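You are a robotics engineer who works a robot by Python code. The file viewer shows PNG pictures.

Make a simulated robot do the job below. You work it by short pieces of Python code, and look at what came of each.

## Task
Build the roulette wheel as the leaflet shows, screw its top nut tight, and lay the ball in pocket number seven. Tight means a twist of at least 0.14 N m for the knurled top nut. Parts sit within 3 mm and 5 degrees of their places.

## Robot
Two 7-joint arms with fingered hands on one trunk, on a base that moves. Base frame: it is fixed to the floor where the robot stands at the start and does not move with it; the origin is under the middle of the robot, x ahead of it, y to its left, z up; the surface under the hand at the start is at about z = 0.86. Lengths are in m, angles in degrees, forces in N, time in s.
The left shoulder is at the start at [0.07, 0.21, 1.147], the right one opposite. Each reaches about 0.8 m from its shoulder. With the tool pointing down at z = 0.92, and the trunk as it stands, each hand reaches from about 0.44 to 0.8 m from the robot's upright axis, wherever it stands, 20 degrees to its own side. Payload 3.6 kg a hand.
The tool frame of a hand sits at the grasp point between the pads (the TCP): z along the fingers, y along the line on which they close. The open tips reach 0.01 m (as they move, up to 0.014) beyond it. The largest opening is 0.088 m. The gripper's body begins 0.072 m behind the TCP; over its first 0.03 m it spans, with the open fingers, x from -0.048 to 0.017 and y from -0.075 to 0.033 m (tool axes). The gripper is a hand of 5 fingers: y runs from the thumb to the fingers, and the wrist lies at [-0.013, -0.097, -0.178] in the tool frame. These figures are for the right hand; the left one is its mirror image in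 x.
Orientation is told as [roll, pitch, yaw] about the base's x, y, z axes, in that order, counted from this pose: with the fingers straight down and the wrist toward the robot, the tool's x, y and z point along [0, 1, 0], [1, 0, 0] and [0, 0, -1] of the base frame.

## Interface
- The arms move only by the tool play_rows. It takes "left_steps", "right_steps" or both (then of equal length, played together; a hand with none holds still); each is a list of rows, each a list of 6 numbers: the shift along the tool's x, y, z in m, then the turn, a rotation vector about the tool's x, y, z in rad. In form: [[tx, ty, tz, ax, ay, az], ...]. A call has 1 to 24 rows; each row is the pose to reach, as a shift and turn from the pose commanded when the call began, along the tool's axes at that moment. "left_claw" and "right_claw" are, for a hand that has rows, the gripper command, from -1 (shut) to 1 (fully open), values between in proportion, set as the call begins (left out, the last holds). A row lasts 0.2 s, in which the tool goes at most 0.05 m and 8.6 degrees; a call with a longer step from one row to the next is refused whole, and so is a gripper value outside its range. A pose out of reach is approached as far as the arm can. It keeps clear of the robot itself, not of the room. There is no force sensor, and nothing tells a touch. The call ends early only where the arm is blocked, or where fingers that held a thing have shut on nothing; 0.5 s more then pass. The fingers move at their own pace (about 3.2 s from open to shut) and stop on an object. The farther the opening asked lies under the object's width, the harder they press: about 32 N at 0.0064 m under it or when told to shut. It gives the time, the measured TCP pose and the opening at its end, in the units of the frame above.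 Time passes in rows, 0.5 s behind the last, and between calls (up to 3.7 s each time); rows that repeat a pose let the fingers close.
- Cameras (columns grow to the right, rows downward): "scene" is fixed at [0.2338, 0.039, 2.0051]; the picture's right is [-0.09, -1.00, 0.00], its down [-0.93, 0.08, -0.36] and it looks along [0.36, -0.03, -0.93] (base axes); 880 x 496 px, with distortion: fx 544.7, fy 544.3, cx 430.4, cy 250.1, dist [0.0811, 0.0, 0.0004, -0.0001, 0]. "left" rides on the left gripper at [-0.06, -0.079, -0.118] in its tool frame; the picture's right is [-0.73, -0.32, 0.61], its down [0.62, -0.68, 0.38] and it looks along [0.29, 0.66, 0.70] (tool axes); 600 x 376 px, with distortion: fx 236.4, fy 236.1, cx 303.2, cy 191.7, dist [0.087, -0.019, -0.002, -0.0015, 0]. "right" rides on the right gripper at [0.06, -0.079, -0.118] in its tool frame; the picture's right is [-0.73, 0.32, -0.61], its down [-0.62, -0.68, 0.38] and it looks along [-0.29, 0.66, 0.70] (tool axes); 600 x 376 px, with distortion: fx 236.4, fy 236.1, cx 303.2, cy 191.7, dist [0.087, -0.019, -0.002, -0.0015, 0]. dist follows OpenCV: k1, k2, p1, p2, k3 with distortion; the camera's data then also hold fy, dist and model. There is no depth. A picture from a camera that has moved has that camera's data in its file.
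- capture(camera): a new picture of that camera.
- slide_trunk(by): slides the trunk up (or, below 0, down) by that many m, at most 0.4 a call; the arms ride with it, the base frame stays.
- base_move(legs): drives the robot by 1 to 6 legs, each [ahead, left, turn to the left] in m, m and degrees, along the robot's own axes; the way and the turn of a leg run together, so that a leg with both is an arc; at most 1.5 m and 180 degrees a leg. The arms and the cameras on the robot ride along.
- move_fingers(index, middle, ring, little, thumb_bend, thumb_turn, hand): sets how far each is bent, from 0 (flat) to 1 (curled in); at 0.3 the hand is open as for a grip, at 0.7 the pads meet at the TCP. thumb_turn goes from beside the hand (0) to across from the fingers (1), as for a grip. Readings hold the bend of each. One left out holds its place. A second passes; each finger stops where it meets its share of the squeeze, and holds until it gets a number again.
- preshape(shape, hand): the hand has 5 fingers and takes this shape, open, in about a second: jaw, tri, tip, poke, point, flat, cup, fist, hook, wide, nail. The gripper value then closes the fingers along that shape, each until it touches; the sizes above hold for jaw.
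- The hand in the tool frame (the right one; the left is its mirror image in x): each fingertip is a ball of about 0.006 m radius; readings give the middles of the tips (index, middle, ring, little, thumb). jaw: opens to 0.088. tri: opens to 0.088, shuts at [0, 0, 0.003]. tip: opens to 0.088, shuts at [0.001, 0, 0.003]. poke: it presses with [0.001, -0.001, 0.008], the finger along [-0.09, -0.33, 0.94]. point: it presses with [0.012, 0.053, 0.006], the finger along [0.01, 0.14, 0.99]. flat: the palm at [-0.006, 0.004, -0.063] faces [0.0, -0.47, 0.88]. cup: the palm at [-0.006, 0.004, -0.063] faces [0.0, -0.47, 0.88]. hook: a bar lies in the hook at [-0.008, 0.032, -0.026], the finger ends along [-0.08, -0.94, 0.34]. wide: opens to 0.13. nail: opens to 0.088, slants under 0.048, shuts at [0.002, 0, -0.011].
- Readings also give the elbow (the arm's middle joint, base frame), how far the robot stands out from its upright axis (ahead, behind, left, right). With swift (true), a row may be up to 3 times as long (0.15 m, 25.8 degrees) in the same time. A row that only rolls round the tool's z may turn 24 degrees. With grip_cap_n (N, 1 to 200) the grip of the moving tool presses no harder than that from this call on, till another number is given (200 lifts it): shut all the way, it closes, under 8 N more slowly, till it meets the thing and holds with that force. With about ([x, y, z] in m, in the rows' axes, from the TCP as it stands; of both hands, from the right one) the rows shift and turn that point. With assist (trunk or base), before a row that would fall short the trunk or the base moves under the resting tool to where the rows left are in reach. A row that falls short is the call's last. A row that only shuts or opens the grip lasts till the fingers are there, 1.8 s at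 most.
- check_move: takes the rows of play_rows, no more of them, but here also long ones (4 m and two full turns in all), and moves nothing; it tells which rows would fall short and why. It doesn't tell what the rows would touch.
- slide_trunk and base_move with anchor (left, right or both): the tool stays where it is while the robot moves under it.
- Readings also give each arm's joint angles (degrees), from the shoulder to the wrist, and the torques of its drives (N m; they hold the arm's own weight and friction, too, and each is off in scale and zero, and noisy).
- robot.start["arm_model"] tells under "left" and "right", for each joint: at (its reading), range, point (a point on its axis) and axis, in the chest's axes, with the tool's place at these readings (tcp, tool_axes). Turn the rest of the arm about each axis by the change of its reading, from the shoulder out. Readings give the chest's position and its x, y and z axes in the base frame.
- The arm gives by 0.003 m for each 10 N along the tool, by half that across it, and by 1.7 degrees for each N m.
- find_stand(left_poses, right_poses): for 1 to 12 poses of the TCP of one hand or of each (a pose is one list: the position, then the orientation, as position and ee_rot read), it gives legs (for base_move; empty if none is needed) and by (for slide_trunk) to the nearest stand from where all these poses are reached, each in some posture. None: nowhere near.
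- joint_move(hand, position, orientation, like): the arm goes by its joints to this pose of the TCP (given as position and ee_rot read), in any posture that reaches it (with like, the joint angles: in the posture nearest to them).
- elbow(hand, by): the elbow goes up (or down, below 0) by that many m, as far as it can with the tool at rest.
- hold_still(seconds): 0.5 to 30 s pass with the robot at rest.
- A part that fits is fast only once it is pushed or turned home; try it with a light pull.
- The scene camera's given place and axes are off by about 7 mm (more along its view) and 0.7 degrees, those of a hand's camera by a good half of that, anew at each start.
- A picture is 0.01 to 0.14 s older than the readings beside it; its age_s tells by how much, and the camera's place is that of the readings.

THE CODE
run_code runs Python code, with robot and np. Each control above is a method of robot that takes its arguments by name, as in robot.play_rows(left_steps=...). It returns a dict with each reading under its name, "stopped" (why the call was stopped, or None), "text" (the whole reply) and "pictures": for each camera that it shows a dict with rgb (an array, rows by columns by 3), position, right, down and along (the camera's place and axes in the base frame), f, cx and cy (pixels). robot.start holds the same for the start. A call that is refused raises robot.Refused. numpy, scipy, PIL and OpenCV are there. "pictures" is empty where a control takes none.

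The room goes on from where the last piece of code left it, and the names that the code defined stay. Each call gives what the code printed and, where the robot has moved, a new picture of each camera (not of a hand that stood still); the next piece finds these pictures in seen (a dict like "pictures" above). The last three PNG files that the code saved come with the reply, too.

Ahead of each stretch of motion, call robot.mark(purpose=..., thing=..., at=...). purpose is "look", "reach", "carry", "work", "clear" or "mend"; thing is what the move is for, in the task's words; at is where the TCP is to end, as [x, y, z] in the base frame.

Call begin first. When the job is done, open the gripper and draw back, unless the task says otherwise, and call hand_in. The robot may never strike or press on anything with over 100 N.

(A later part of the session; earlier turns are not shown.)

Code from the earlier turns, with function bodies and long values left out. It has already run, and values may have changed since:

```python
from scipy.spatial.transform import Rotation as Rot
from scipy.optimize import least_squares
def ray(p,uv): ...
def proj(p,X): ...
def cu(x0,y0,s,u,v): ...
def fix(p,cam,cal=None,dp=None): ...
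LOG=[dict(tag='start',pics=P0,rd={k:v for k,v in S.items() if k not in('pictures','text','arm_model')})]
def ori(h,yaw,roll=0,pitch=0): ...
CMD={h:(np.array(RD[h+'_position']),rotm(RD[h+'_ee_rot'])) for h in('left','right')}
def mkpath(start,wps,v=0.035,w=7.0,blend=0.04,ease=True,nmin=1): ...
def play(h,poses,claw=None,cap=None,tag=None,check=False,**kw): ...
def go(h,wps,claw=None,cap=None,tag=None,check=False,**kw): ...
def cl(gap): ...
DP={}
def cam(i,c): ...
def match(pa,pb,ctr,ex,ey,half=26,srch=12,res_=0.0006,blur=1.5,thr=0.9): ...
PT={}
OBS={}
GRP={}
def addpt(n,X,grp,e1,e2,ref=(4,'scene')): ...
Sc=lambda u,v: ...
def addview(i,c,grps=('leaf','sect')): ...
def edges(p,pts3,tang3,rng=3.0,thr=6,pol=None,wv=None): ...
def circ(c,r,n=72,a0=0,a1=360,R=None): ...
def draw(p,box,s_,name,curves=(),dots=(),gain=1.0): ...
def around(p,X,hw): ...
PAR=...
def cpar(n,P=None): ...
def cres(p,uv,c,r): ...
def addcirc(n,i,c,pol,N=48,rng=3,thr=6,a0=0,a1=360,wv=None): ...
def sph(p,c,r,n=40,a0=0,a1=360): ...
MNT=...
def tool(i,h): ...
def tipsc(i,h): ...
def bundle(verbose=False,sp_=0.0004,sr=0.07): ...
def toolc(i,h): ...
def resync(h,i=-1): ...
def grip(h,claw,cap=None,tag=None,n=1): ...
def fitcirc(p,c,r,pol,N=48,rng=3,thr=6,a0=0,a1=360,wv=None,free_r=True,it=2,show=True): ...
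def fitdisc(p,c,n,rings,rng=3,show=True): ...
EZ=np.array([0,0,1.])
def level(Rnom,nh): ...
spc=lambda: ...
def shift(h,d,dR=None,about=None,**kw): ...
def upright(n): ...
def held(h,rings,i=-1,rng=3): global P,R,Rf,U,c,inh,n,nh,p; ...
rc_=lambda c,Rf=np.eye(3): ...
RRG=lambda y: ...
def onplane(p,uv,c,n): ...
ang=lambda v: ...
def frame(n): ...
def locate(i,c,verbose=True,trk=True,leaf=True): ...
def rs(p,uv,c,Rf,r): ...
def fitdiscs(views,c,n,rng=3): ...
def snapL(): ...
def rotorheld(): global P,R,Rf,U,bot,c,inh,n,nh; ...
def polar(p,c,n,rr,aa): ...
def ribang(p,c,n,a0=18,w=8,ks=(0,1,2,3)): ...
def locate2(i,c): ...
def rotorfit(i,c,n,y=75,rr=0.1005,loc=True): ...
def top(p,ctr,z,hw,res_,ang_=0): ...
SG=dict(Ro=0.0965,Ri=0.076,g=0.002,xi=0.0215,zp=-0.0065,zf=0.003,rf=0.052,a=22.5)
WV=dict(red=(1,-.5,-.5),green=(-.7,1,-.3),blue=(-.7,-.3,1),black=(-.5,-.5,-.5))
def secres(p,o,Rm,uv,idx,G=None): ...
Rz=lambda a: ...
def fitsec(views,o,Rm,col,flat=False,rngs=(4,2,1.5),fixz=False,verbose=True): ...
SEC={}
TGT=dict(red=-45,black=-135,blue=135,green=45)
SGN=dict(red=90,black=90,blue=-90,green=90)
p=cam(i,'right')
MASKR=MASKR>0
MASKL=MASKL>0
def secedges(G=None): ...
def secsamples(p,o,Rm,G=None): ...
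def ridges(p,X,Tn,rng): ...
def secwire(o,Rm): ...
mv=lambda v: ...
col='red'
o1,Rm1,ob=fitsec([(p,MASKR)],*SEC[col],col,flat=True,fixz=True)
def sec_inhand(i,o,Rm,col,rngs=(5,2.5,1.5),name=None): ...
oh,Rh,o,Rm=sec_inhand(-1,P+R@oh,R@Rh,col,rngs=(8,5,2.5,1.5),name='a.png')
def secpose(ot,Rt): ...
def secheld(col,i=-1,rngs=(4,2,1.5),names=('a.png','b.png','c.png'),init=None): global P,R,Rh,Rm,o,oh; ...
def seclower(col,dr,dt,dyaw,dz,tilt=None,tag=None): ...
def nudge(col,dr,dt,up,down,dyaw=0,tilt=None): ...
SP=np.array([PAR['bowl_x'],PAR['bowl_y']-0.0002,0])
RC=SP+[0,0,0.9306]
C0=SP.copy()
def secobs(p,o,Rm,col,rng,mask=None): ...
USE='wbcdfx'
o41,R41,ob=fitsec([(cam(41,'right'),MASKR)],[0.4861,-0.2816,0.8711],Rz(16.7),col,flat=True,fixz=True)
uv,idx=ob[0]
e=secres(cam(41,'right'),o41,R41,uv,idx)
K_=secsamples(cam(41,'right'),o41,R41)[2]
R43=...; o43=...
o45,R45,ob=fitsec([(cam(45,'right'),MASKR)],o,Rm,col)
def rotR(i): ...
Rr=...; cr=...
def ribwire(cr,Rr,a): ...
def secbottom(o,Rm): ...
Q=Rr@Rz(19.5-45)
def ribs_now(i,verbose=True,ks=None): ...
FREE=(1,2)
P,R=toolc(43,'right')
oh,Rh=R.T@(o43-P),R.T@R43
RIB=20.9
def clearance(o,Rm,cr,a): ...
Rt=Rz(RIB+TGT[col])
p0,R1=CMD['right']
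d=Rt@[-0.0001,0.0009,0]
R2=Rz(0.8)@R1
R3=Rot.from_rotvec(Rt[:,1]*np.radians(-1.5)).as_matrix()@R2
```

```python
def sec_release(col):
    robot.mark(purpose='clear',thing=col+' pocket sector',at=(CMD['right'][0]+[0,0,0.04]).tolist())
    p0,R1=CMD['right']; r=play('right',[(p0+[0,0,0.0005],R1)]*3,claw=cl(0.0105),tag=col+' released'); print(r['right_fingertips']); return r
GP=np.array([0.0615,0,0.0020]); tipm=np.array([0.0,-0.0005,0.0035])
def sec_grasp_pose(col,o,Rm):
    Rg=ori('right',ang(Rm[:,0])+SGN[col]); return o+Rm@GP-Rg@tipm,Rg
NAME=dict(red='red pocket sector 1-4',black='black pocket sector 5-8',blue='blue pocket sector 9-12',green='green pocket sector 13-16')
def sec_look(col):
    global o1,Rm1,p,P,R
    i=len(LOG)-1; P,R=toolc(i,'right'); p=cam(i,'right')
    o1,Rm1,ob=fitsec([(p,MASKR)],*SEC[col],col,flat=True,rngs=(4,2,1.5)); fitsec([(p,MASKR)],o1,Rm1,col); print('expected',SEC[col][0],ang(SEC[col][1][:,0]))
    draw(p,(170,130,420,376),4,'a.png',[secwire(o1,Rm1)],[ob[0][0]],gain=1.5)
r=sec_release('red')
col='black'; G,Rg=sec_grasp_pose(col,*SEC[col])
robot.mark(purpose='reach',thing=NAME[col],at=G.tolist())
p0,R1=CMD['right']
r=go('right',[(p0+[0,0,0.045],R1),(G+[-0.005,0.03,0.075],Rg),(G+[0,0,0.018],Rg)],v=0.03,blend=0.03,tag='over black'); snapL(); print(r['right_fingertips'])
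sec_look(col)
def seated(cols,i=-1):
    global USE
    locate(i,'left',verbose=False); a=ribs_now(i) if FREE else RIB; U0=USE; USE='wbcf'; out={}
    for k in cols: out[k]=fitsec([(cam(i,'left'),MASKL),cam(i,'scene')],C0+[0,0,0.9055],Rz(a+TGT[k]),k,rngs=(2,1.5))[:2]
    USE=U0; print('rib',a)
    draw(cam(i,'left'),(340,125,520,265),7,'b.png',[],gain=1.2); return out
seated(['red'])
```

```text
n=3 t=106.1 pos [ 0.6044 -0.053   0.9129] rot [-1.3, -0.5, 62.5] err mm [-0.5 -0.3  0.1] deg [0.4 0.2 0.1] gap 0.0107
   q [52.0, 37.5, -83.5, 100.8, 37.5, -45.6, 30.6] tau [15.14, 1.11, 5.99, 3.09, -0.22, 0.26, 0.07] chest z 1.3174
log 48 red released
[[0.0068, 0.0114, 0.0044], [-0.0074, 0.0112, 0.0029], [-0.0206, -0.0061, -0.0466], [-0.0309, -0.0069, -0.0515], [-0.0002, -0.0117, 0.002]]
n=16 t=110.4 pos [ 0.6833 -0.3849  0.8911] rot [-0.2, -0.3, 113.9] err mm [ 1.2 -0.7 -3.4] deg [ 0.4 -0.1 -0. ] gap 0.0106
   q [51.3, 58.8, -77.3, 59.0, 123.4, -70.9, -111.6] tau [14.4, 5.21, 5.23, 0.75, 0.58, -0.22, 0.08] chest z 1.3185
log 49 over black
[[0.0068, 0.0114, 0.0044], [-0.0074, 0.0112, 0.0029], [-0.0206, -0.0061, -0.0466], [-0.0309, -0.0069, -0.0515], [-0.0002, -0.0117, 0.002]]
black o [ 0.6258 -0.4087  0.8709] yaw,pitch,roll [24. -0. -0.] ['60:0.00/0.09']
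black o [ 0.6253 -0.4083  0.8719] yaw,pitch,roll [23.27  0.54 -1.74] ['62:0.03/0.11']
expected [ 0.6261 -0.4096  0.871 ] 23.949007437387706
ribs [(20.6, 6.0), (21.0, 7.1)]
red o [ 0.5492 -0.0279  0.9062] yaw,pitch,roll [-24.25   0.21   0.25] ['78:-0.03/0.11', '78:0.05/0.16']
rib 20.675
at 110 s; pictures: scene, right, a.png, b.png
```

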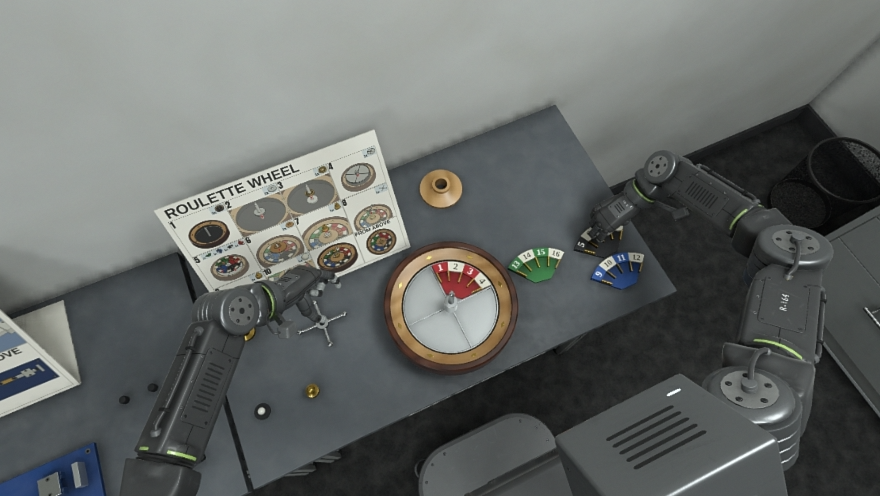

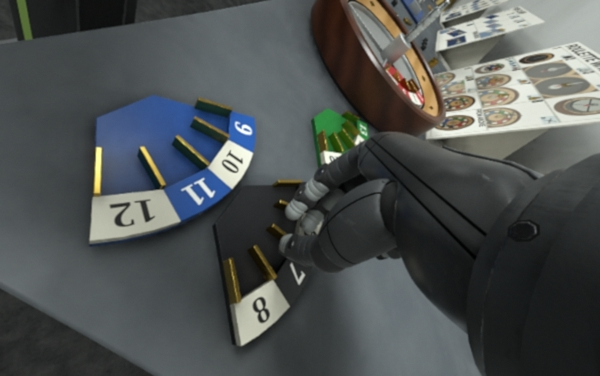

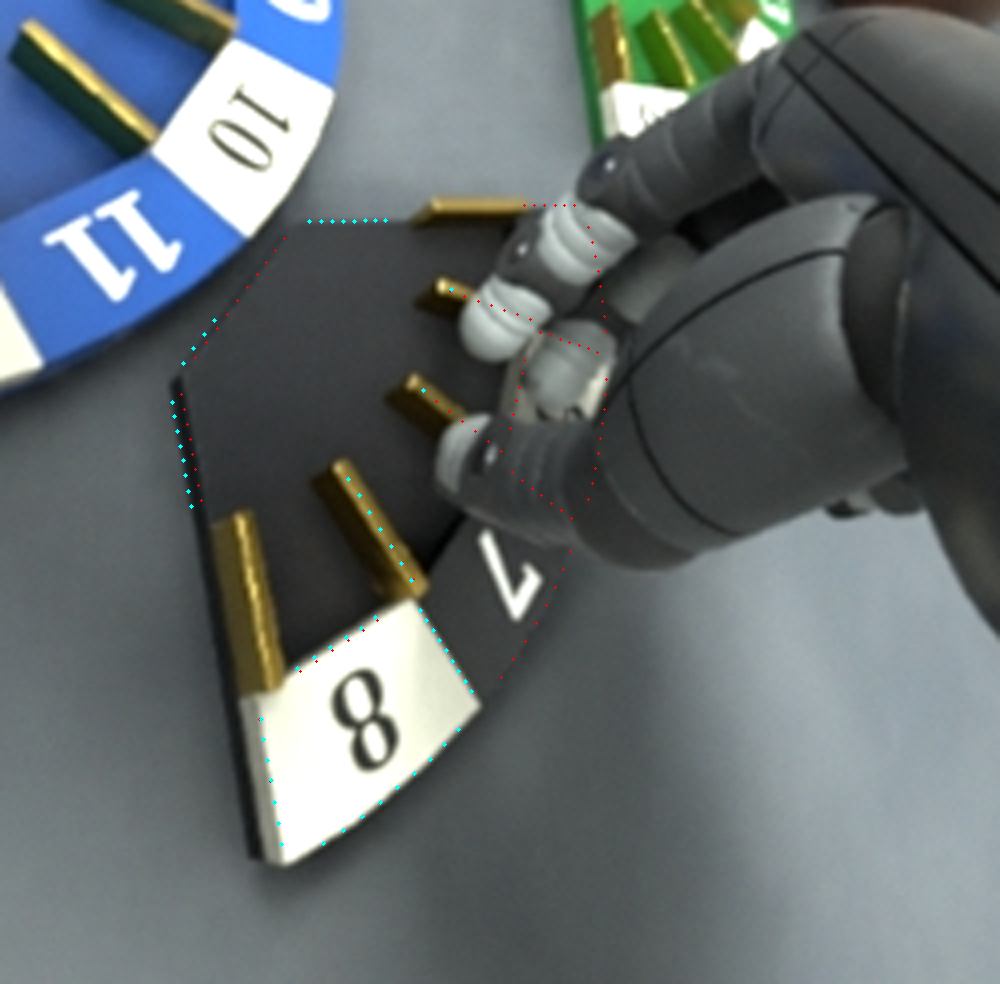

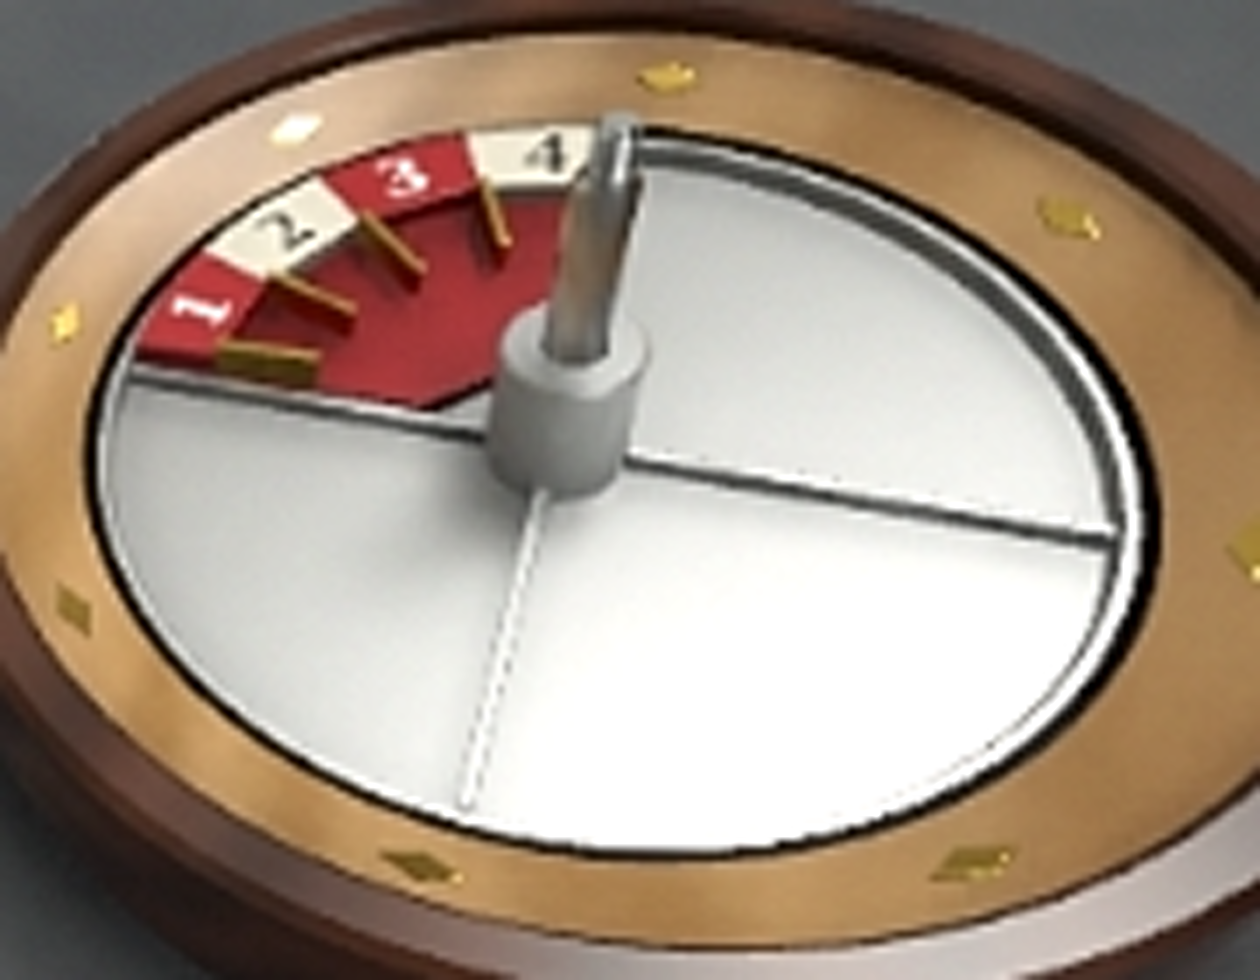

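```python
RIB=20.7; ZS=0.9061
def sec_pick(col):
    global oh,Rh,o,Rm,r
    resync('right'); G,Rg=sec_grasp_pose(col,o1,Rm1)
    r=go('right',[(G+[0,0,0.009],Rg),(G,Rg)],v=0.008)
    r=grip('right',-1,cap=8,tag=col+' gripped'); print(r['right_fingertips'])
    oh,Rh,o,Rm=sec_inhand(-1,o1,Rm1,col,rngs=(6,3,1.5),name='a.png')
    robot.mark(purpose='carry',thing=NAME[col]+' into the rotor',at=(SP+Rz(RIB+TGT[col])@[0.061,0,0.912]).tolist())
    r=shift('right',[0,0,0.016],v=0.006,tag=col+' lifted'); print(r['right_fingertips'])
    P,R=toolc(-1,'right'); oh,Rh,o,Rm=sec_inhand(-1,P+R@oh,R@Rh,col,rngs=(8,5,2.5,1.5),name='b.png')
sec_pick(col)
```

```text
n=4 t=111.5 pos [ 0.6803 -0.3818  0.8774] rot [0.0, 0.0, 113.8] err mm [-1.5  1.4  1. ] deg [ 0.   0.  -0.2] gap 0.0106
   q [50.0, 57.5, -77.2, 57.6, 123.0, -69.9, -112.3] tau [11.31, 4.4, 4.2, 0.5, 0.32, -0.17, 0.03] chest z 1.3186
n=1 t=112.9 pos [ 0.6791 -0.3817  0.876 ] rot [0.3, 0.1, 113.9] err mm [-2.7  1.5 -0.4] deg [-0.2  0.2 -0.1] gap 0.0029
   q [49.9, 57.4, -77.3, 57.5, 123.0, -69.8, -112.4] tau [14.22, 5.37, 5.23, 0.6, 0.67, -0.25, 0.07] chest z 1.3185
log 50 black gripped
[[0.0079, 0.0048, 0.0026], [-0.0081, 0.0054, 0.0018], [-0.0209, -0.0053, -0.0515], [-0.0303, -0.0069, -0.0558], [-0.0001, -0.0068, 0.0013]]
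black o [ 0.6271 -0.4101  0.8719] yaw,pitch,roll [26.99  0.42 -1.86] ['60:0.01/0.09']
   tips in sector frame [[53.4, 5.5, 2.7], [69.5, 5.2, 3.6], [60.8, -6.5, 3.7]]
n=5 t=114.5 pos [ 0.6807 -0.3827  0.8944] rot [0.3, 0.2, 113.9] err mm [-1.1  0.5  2. ] deg [-0.3  0.2 -0.1] gap 0.0025
   q [51.0, 59.7, -76.7, 61.2, 122.3, -70.5, -109.9] tau [14.4, 5.63, 5.66, 1.17, 0.66, -0.28, 0.08] chest z 1.3185
log 51 black lifted
[[0.0063, 0.0036, 0.003], [-0.0081, 0.0054, 0.0018], [-0.0205, -0.0043, -0.0542], [-0.0314, -0.0047, -0.0589], [0.0001, -0.0065, 0.0027]]
black o [ 0.6258 -0.4112  0.8896] yaw,pitch,roll [27.49 -0.52 -3.42] ['57:0.04/0.08']
   tips in sector frame [[54.7, 4.3, 2.8], [69.2, 5.1, 3.8], [60.3, -6.2, 2.4]]
at 115 s; pictures: scene, right, a.png, b.png
```

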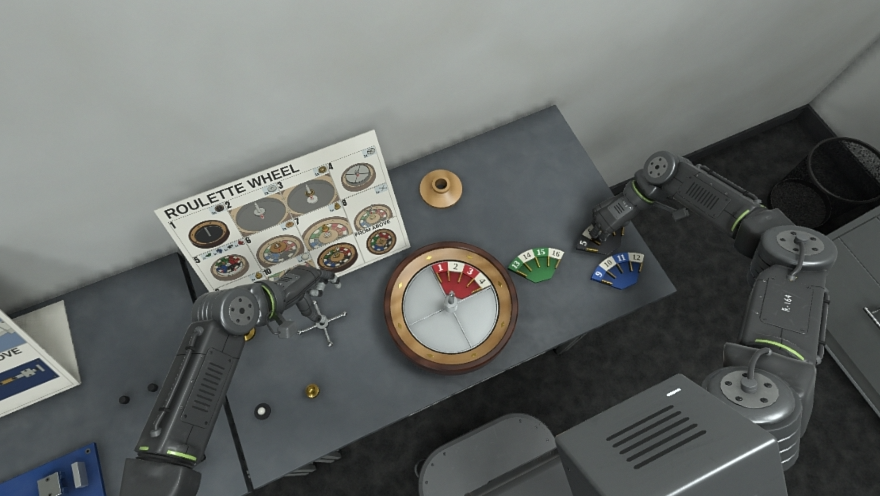

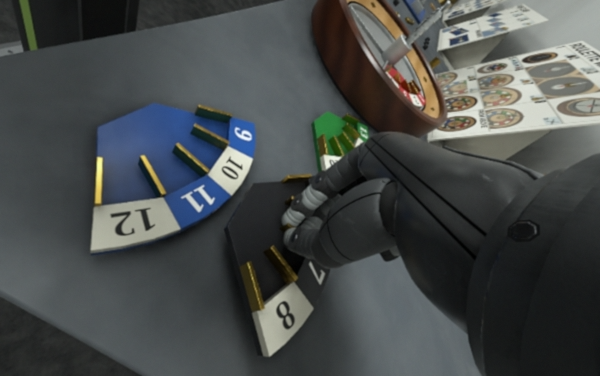

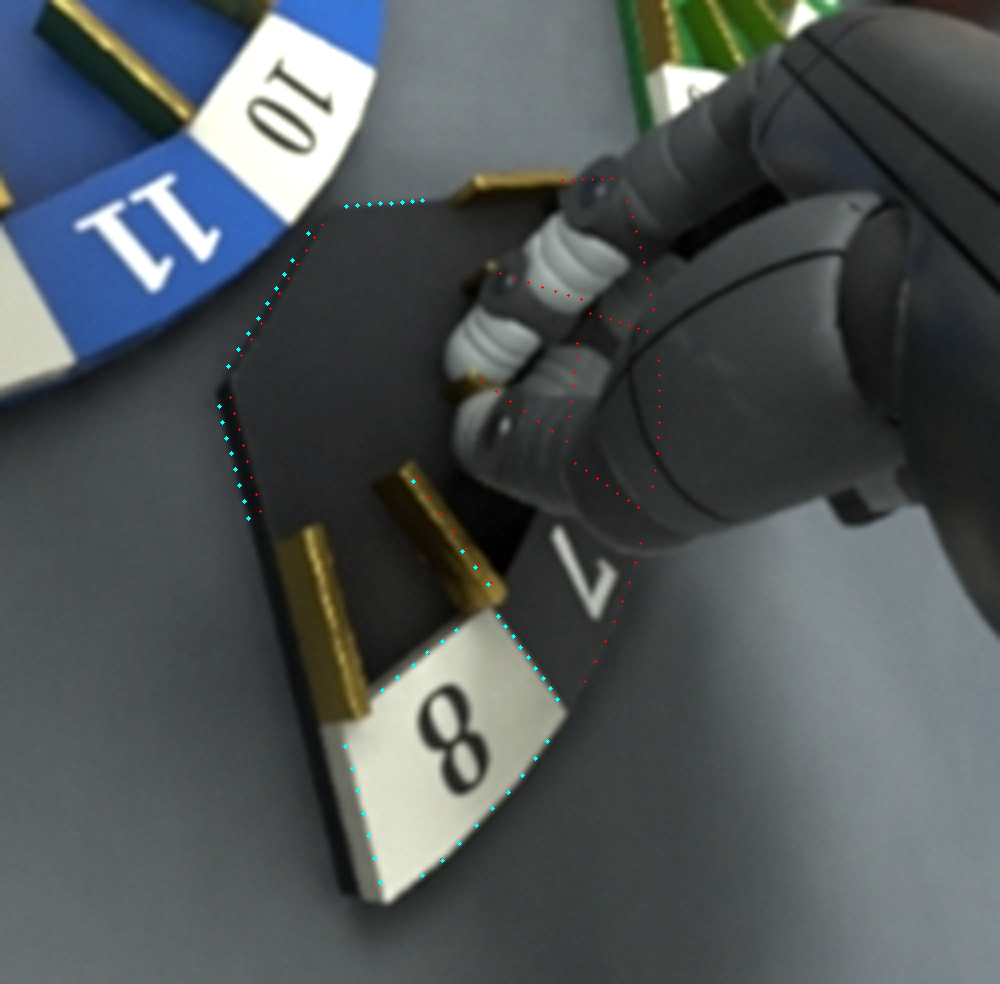

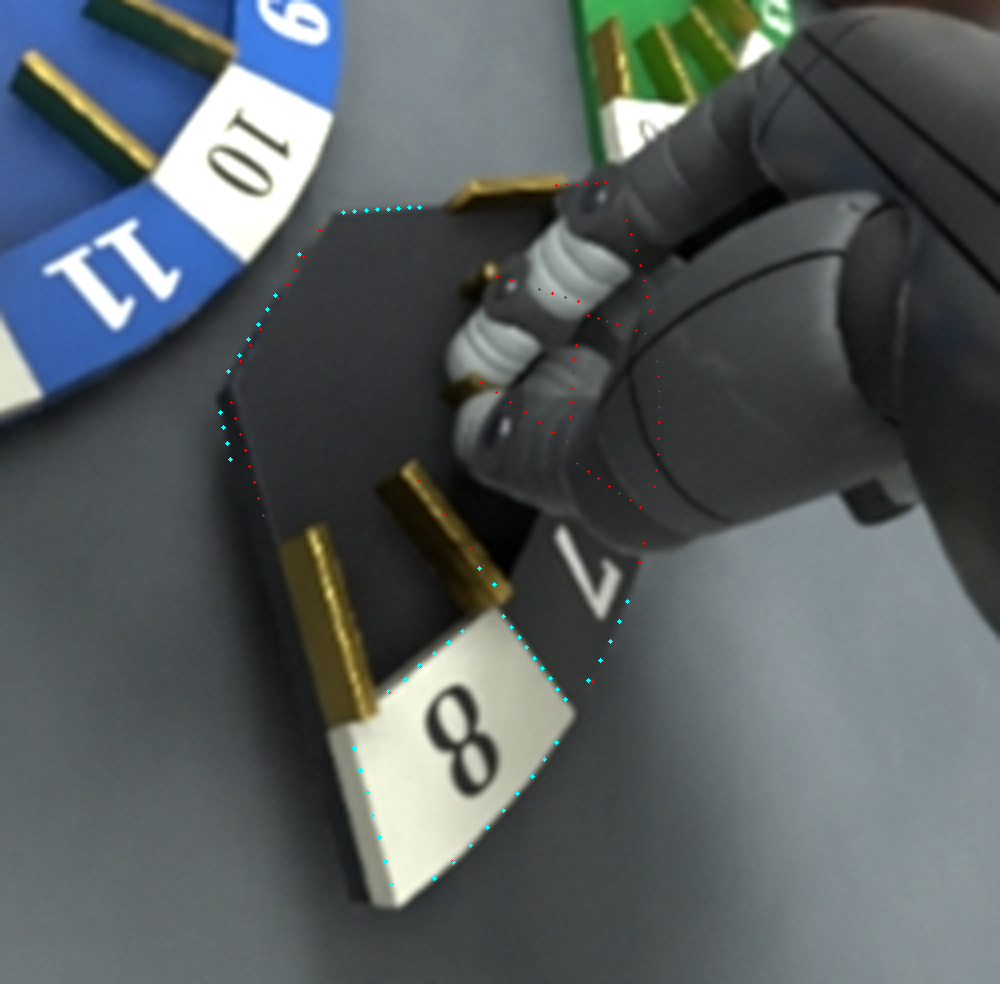

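```python
def getbias(i,col,o,Rm):
    p=cam(i,'right'); of,Rf_,_=fitsec([(p,MASKR)],o,Rz(ang(Rm[:,0])),col,flat=True,rngs=(4,2,1.5)); ou,Ru,_=fitsec([(p,MASKR)],of,Rf_,col,rngs=(1.5,1.5))
    return Ru.T@(of-ou),Ru.T@Rf_
BI=getbias(50,col,np.array([0.6274,-0.4104,0.871]),Rz(27.5)); print(BI[0])
def unbias(o,Rm): return o+Rm@BI[0],Rm@BI[1]
P,R=toolc(-1,'right'); o,Rm=unbias(o,Rm); oh,Rh=R.T@(o-P),R.T@Rm
resync('right')
Rt=Rz(RIB+TGT[col]); ax=Rt[:,0]
p0,R1=CMD['right']; e1=secpose(C0+ax*0.012+[0,0,0.960],Rt)
wps=[(p0+[-0.012,0.025,0.06],Rz(-12)@R1),e1,secpose(C0+Rt@[0.0008,-0.0008,0.919],Rt)]
path=mkpath(CMD['right'],wps,v=0.03,w=8.0,blend=0.035); print(len(path))
ck=play('right',path[::-1][::2][::-1],check=True)
```

```text
black o [ 0.6278 -0.4107  0.8712] yaw,pitch,roll [27.92 -0.   -0.  ] ['60:0.06/0.13']
black o [ 0.6271 -0.4101  0.8719] yaw,pitch,roll [26.98  0.42 -1.86] ['60:0.00/0.10']
[ 0.0004 -0.0008 -0.0008]
22
CHECK every row is in reach
right fingertips at the last pose, as now bent (base frame): [[0.529, -0.08, 0.919], [0.523, -0.093, 0.92], [0.507, -0.101, 0.975], [0.501, -0.109, 0.98], [0.516, -0.08, 0.919]]
at 115 s; pictures: scene
```

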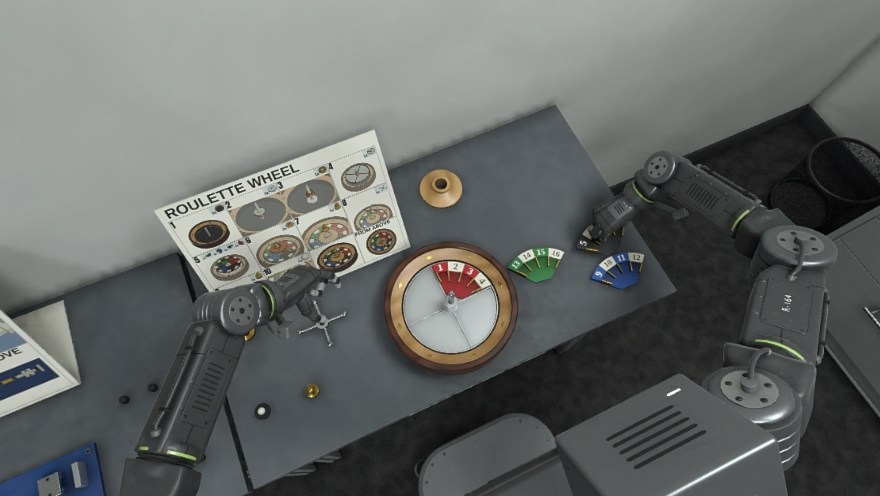

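```python
def pathclear(path):
    dm=9;zm=9;cm=9
    for pp,RR in path:
        B_=secbottom(pp+RR@oh,RR@Rh); d=np.linalg.norm(B_[:,:2]-SP[:2],axis=1); dm=min(dm,d.min())
        m=(d>0.108)&(d<0.145)
        if m.any(): zm=min(zm,B_[m,2].min())
        cm=min(cm,np.linalg.norm((pp+RR@MNT['right'][0])[:2]-SP[:2]))
    print('min dist to spindle %.3f, min z over bowl rim %.3f, camera-spindle %.3f'%(dm,zm,cm)); return dm>0.024 and zm>0.93
def secheld(col,i=-1,rngs=(4,2,1.5),names=('a.png','b.png','c.png'),bias=True):
    global P,R,oh,Rh,o,Rm,RIB,USE
    i%=len(LOG); locate(i,'right'); locate(i,'left')
    P,R=toolc(i,'right'); o,Rm=(P+R@oh,R@Rh)
    pr,pl,ps=cam(i,'right'),cam(i,'left'),cam(i,'scene')
    a=ribs_now(i) if FREE else None; RIB=a or RIB; print('RIB',RIB,'track',np.round((P-CMD['right'][0])*1000,1))
    def rep(t,o,Rm):
        Rt=Rz(RIB+TGT[col]); cm=Rt.T@(o+Rm@[0.06,0,-0.011]-C0)-[0.06,0,0]
        print(t,'radial,tangential,z mm',np.round(cm*1000,2),'yaw,pitch,roll',np.round(Rot.from_matrix(Rt.T@Rm).as_euler('ZYX',degrees=True),2))
    rep('by hand pose',o,Rm)
    o,Rm,_=fitsec([(pr,MASKR)],o,Rm,col,rngs=rngs,verbose=False)
    if bias: o,Rm=unbias(o,Rm)
    rep('right cam   ',o,Rm); clearance(o,Rm,RC,RIB)
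    oh,Rh=R.T@(o-P),R.T@Rm
    U0=USE; USE='wbcf'; o2,Rm2,ob=fitsec([(pl,MASKL),ps],o,Rm,col,rngs=(2,1.5)); USE=U0; rep('left+scene  ',o2,Rm2)
    rw=[ribwire(RC,np.eye(3),RIB)]
    if names[0]: draw(pr,(150,110,450,376),4.5,names[0],[secwire(o,Rm)]+rw,gain=1.4)
    if names[1]: draw(pl,(340,125,520,265),7,names[1],[secwire(o,Rm)]+rw,gain=1.2)
    if names[2]: draw(ps,(395,250,510,365),9,names[2],[secwire(o,Rm)]+rw,gain=1.1)
if pathclear(path):
    r=play('right',path,tag='black over rotor'); snapL(); print(r['right_fingertips']); secheld(col)
```

```text
min dist to spindle 0.028, min z over bowl rim 0.944, camera-spindle 0.076
n=22 t=120.5 pos [ 0.5214 -0.0837  0.9207] rot [1.2, -1.5, -28.7] err mm [-1.7 -0.9 -4.1] deg [-0.  -0.1  0.1] gap 0.0012
   q [93.7, -2.0, -138.1, 108.9, 63.6, -80.8, 169.7] tau [15.96, -0.24, 4.06, 0.64, -0.28, -0.55, 0.09] chest z 1.3151
log 52 black over rotor
[[0.0062, 0.0033, 0.0031], [-0.0082, 0.0044, 0.0031], [-0.0206, -0.003, -0.0546], [-0.0314, -0.0047, -0.0589], [0.0001, -0.0065, 0.0027]]
locate right 17 0 [0.86 0.38 0.89] [-0.005  0.072 -0.01 ] res 0.18
locate left 87 17 [-0.48 -0.35 -0.48] [ 0.065 -0.026  0.007] res 0.08
ribs [(20.9, 9.4), (21.1, 7.3)]
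RIB 20.875 track [-3.4  0.5 -3.2]
by hand pose radial,tangential,z mm [  1.73  -4.26 904.84] yaw,pitch,roll [-0.16 -0.11  0.04]
right cam    radial,tangential,z mm [  3.86  -1.65 904.46] yaw,pitch,roll [ 1.13 -8.31  6.32]
clear rim(4,mid,1) [-3.8 -2.   1.6] side4(in,out) [2.5 4.3] side1(in,out) [5. 3.] bottom z (4out,mid,1out,4in,1in) [898.5 909.9 913.1 896.8 900.9]
black o [ 0.5366 -0.0244  0.9247] yaw,pitch,roll [-107.85    3.98    6.36] ['39:0.04/0.16', '20:-0.11/0.31']
left+scene   radial,tangential,z mm [  1.13  -4.59 909.64] yaw,pitch,roll [6.28 3.98 6.36]
at 121 s; pictures: scene, right, a.png, b.png, c.png
```

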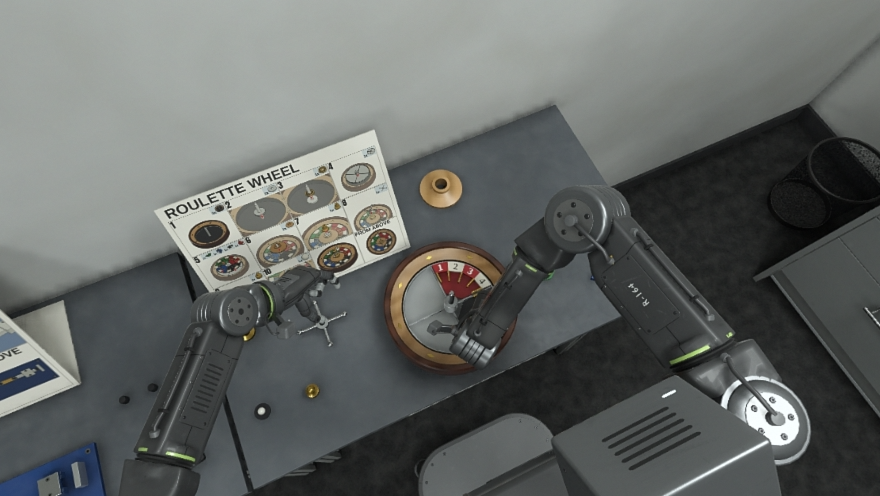

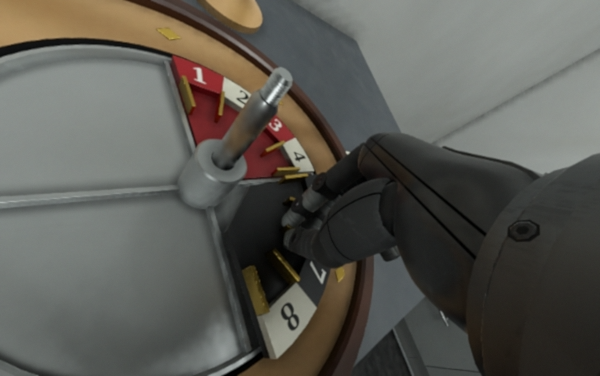

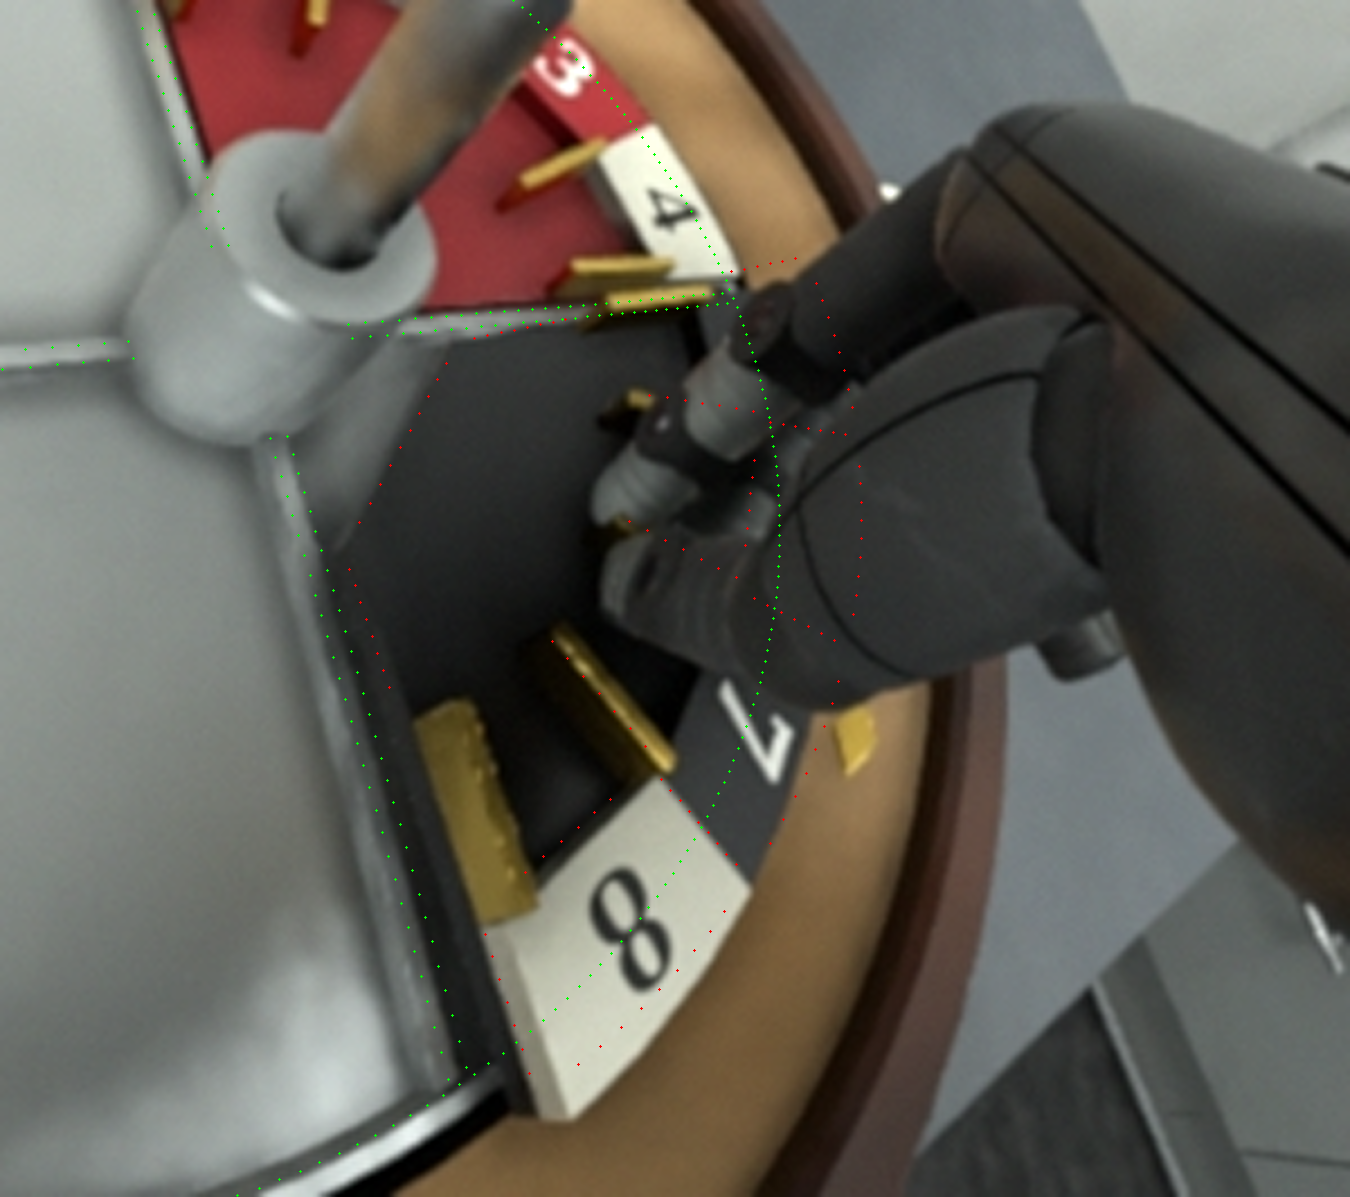

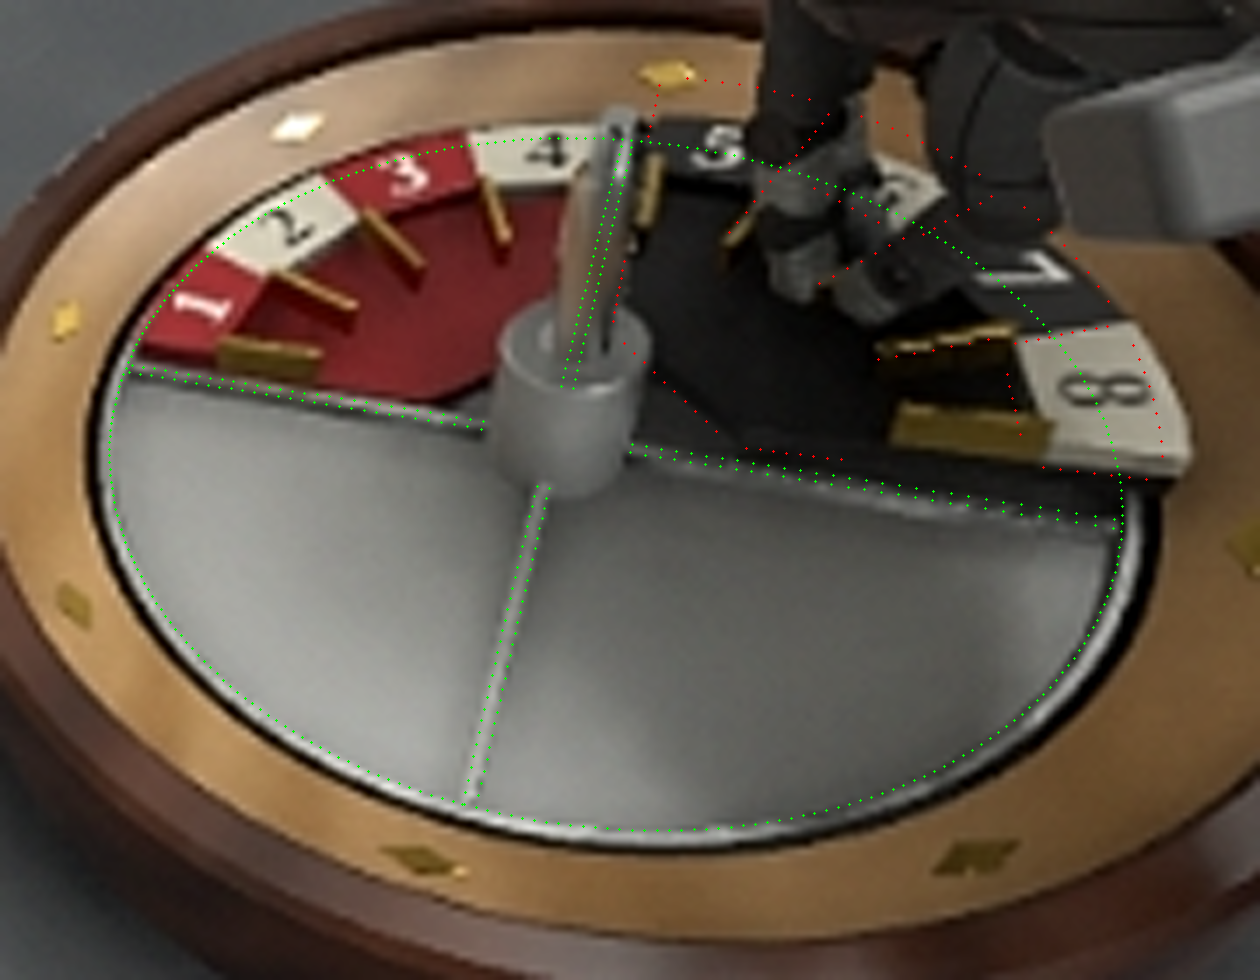

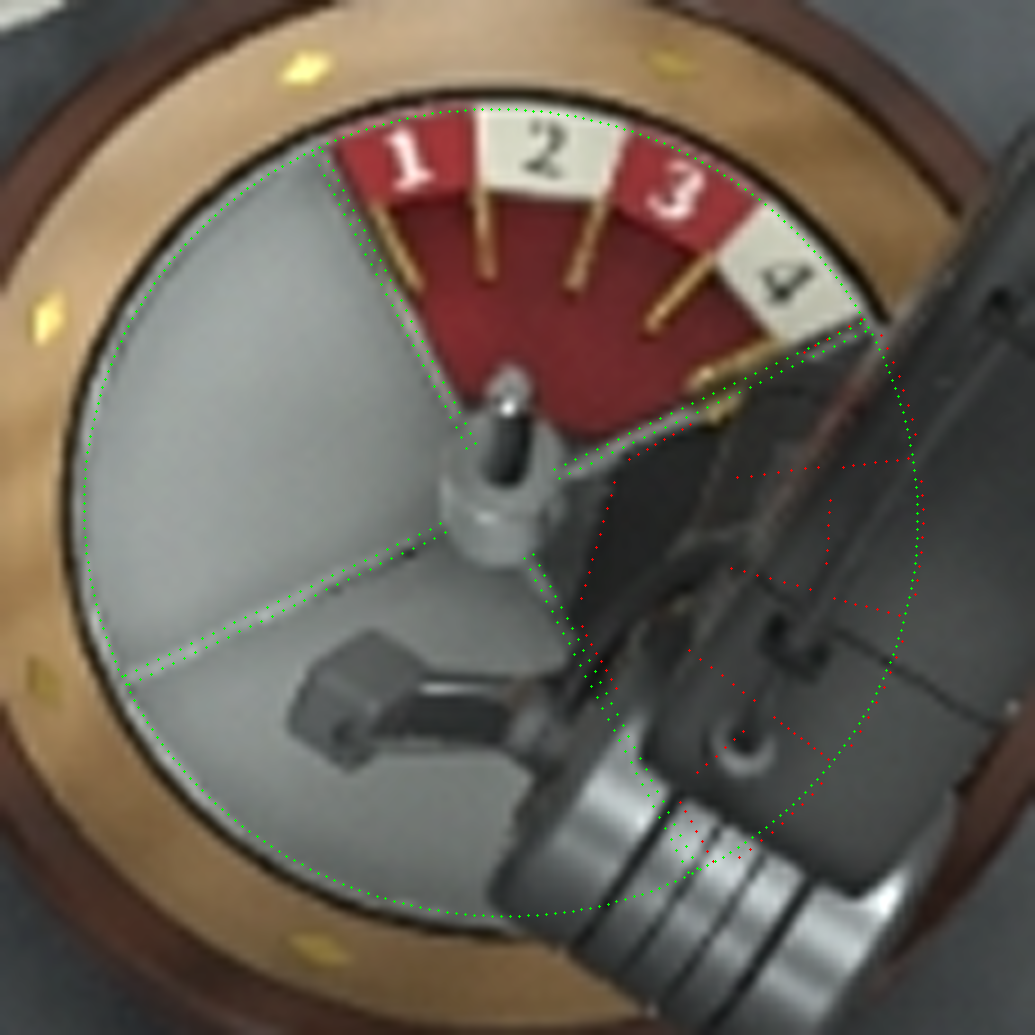

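```python
def kp(name):
    pol_=lambda r,a,z=0:np.array([r*np.cos(np.radians(a)),r*np.sin(np.radians(a)),z])
    sd=lambda r,s_,z=0,g=SG['g']:pol_(r,s_*(45-np.degrees(np.arcsin(g/r))),z)
    k,j=name[:-1],int(name[-1]); a=45-22.5*j; s_=1 if j==0 else -1
    if k=='o': return pol_(SG['Ro'],a) if 0<j<4 else sd(SG['Ro'],s_)
    if k=='i': return pol_(SG['Ri'],a) if 0<j<4 else sd(SG['Ri'],s_)
    if k=='fi': return pol_(0.051,a,SG['zf']) if 0<j<4 else sd(0.051,s_,SG['zf'],0.003)
    if k=='fo': return pol_(0.076,a,SG['zf']) if 0<j<4 else sd(0.076,s_,SG['zf'],0.003)
    if k=='c': return np.array([SG['xi'],s_*(SG['xi']-SG['g']*1.414),SG['zp']])
def fitpts(obs,o,Rm):
    def f(x):
        R_=Rot.from_rotvec(x[3:]).as_matrix()@Rm; return np.concatenate([proj(p,o+x[:3]+R_@kp(k))-uv for p,d in obs for k,uv in d.items()])
    so=least_squares(f,np.zeros(6),loss='soft_l1',f_scale=0.5,x_scale=[1e-3]*3+[1e-2]*3); print('pt res',np.round(so.fun,1))
    return o+so.x[:3],Rot.from_rotvec(so.x[3:]).as_matrix()@Rm
def rep(t,o,Rm):
    Rt=Rz(RIB+TGT[col]); cm=Rt.T@(o+Rm@[0.06,0,-0.011]-C0)-[0.06,0,0]
    print(t,'radial,tangential,z mm',np.round(cm*1000,2),'yaw,pitch,roll',np.round(Rot.from_matrix(Rt.T@Rm).as_euler('ZYX',degrees=True),2))
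def locate(i,c,verbose=True,trk=True,leaf=True,extra=()):
    i%=len(LOG); DP.pop((i,c),None); p0=cam(i,c); ctr,r=cpar('trk')
    XS=[];US=[]
    for n_ in (PT if leaf else []):
        g,e1,e2,ref=GRP[n_]
        if g!='leaf' or len(OBS[n_])<2: continue
        pa=cam(*ref); d=ray(pa,OBS[n_][ref]); nn=np.cross(e1,e2); X=pa['position']+d*((PT[n_]-pa['position'])@nn)/(d@nn)
        u=match(pa,p0,X,e1,e2)
        if u is not None: XS.append(PT[n_]);US.append(u)
    for X,u in extra: XS.append(X);US.append(u)
    XS=np.array(XS);US=np.array(US); x=np.zeros(6)
    for rg in(3,1.5):
        uv=edges(fix(p0,'x',{'x':x}),*circ(ctr,r,240),rng=rg,thr=8,pol=1,wv=(1,0,-1))[0] if trk else np.zeros((0,2))
        def f(x):
            p=fix(p0,'x',{'x':x}); e=[np.zeros(1)]
            if len(uv)>3: e.append(cres(p,uv,ctr,r)/0.3)
            if len(XS): e.append((proj(p,XS)-US).ravel()/0.15)
            e=np.concatenate(e)
            return np.r_[np.sign(e)*np.sqrt(2*np.log1p(e*e/2)),x[:3]/0.0006,x[3:]/np.radians(0.06)]
        so=least_squares(f,x,x_scale=1e-3); x=so.x
    DP[(i,c)]=x
    if verbose: print('locate',c,len(uv),len(XS),np.round(x[:3]*1000,2),np.round(np.degrees(x[3:]),3),'res %.2f'%(np.median(np.abs(so.fun))*0.3))
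locate(52,'right');locate(52,'left')
A=lambda u,v:np.array(cu(150,110,4.5,u,v)); Bq=lambda u,v:np.array(cu(340,125,7,u,v))
pr,pl=cam(52,'right'),cam(52,'left')
o,Rm=fitpts([(pr,dict(o4=A(572,1117),o3=A(750,884),i3=A(659,777),c0=A(447,343),fi0=A(608,303),fo0=A(712,291),fi3=A(558,627))),
             (pl,dict(o4=Bq(1193,461),o3=Bq(1133,322),i3=Bq(1015,341),o2=Bq(946,188),fi3=Bq(888,350)))],C0+[0,0,0.916],Rz(RIB+TGT[col]))
rep('points',o,Rm)
o_,Rm_,ob=fitsec([(pr,MASKR)],o,Rm,col,rngs=(2,1.5)); rep('right',*unbias(o_,Rm_))
o,Rm,ob=fitsec([(pr,MASKR),(pl,MASKL)],o,Rm,col,rngs=(2,1.5)); rep('both',o,Rm); clearance(o,Rm,RC,RIB)
rw=[ribwire(RC,np.eye(3),RIB)]
draw(pr,(150,50,450,376),4,'a.png',[secwire(o,Rm)]+rw+spc(),[ob[0][0]],gain=1.5); draw(pl,(340,125,520,265),7,'b.png',[secwire(o,Rm)]+rw,[ob[1][0]],gain=1.5)
P,R=toolc(52,'right'); print('tips in sector frame',np.round((np.array(LOG[52]['rd']['right_fingertips'])[[0,1,4]]@R.T+P-o)@Rm*1000,1).tolist())
```

```text
locate right 59 0 [1.05 0.52 1.04] [0.    0.024 0.017] res 0.14
locate left 155 17 [-0.37 -0.53 -0.44] [ 0.032 -0.04   0.015] res 0.10
pt res [ 0.5  0.1  0.3  0.5  0.2 -0.3  1.8 -0.3 -0.2  0.2 -0.1 -0.5 -0.5  0.3 -0.2  0.2 -0.4  0.3 -0.3  0.1  7.2  3.2 -1.7  0.1]
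points radial,tangential,z mm [  3.01  -4.06 903.54] yaw,pitch,roll [ 3.09  1.24 -0.39]
black o [ 0.5404 -0.0263  0.9168] yaw,pitch,roll [-110.77    1.18    0.29] ['56:0.06/0.14']
right radial,tangential,z mm [  2.77  -3.94 904.23] yaw,pitch,roll [4.28 0.73 2.16]
black o [ 0.5414 -0.026   0.9162] yaw,pitch,roll [-111.6     0.36   -1.39] ['55:-0.08/0.22', '61:0.12/0.20']
both radial,tangential,z mm [  1.89  -4.94 904.86] yaw,pitch,roll [ 2.53  0.36 -1.39]
clear rim(4,mid,1) [-5.2 -0.4  5.3] side4(in,out) [-2.1  0.9] side1(in,out) [6.2 3.1] bottom z (4out,mid,1out,4in,1in) [906.4 904.6 903.2 905.6 904.7]
tips in sector frame [[54.6, 4.6, 2.8], [69.1, 3.9, 2.6], [59.5, -5.9, 2.6]]
at 121 s; pictures: a.png, b.png
```

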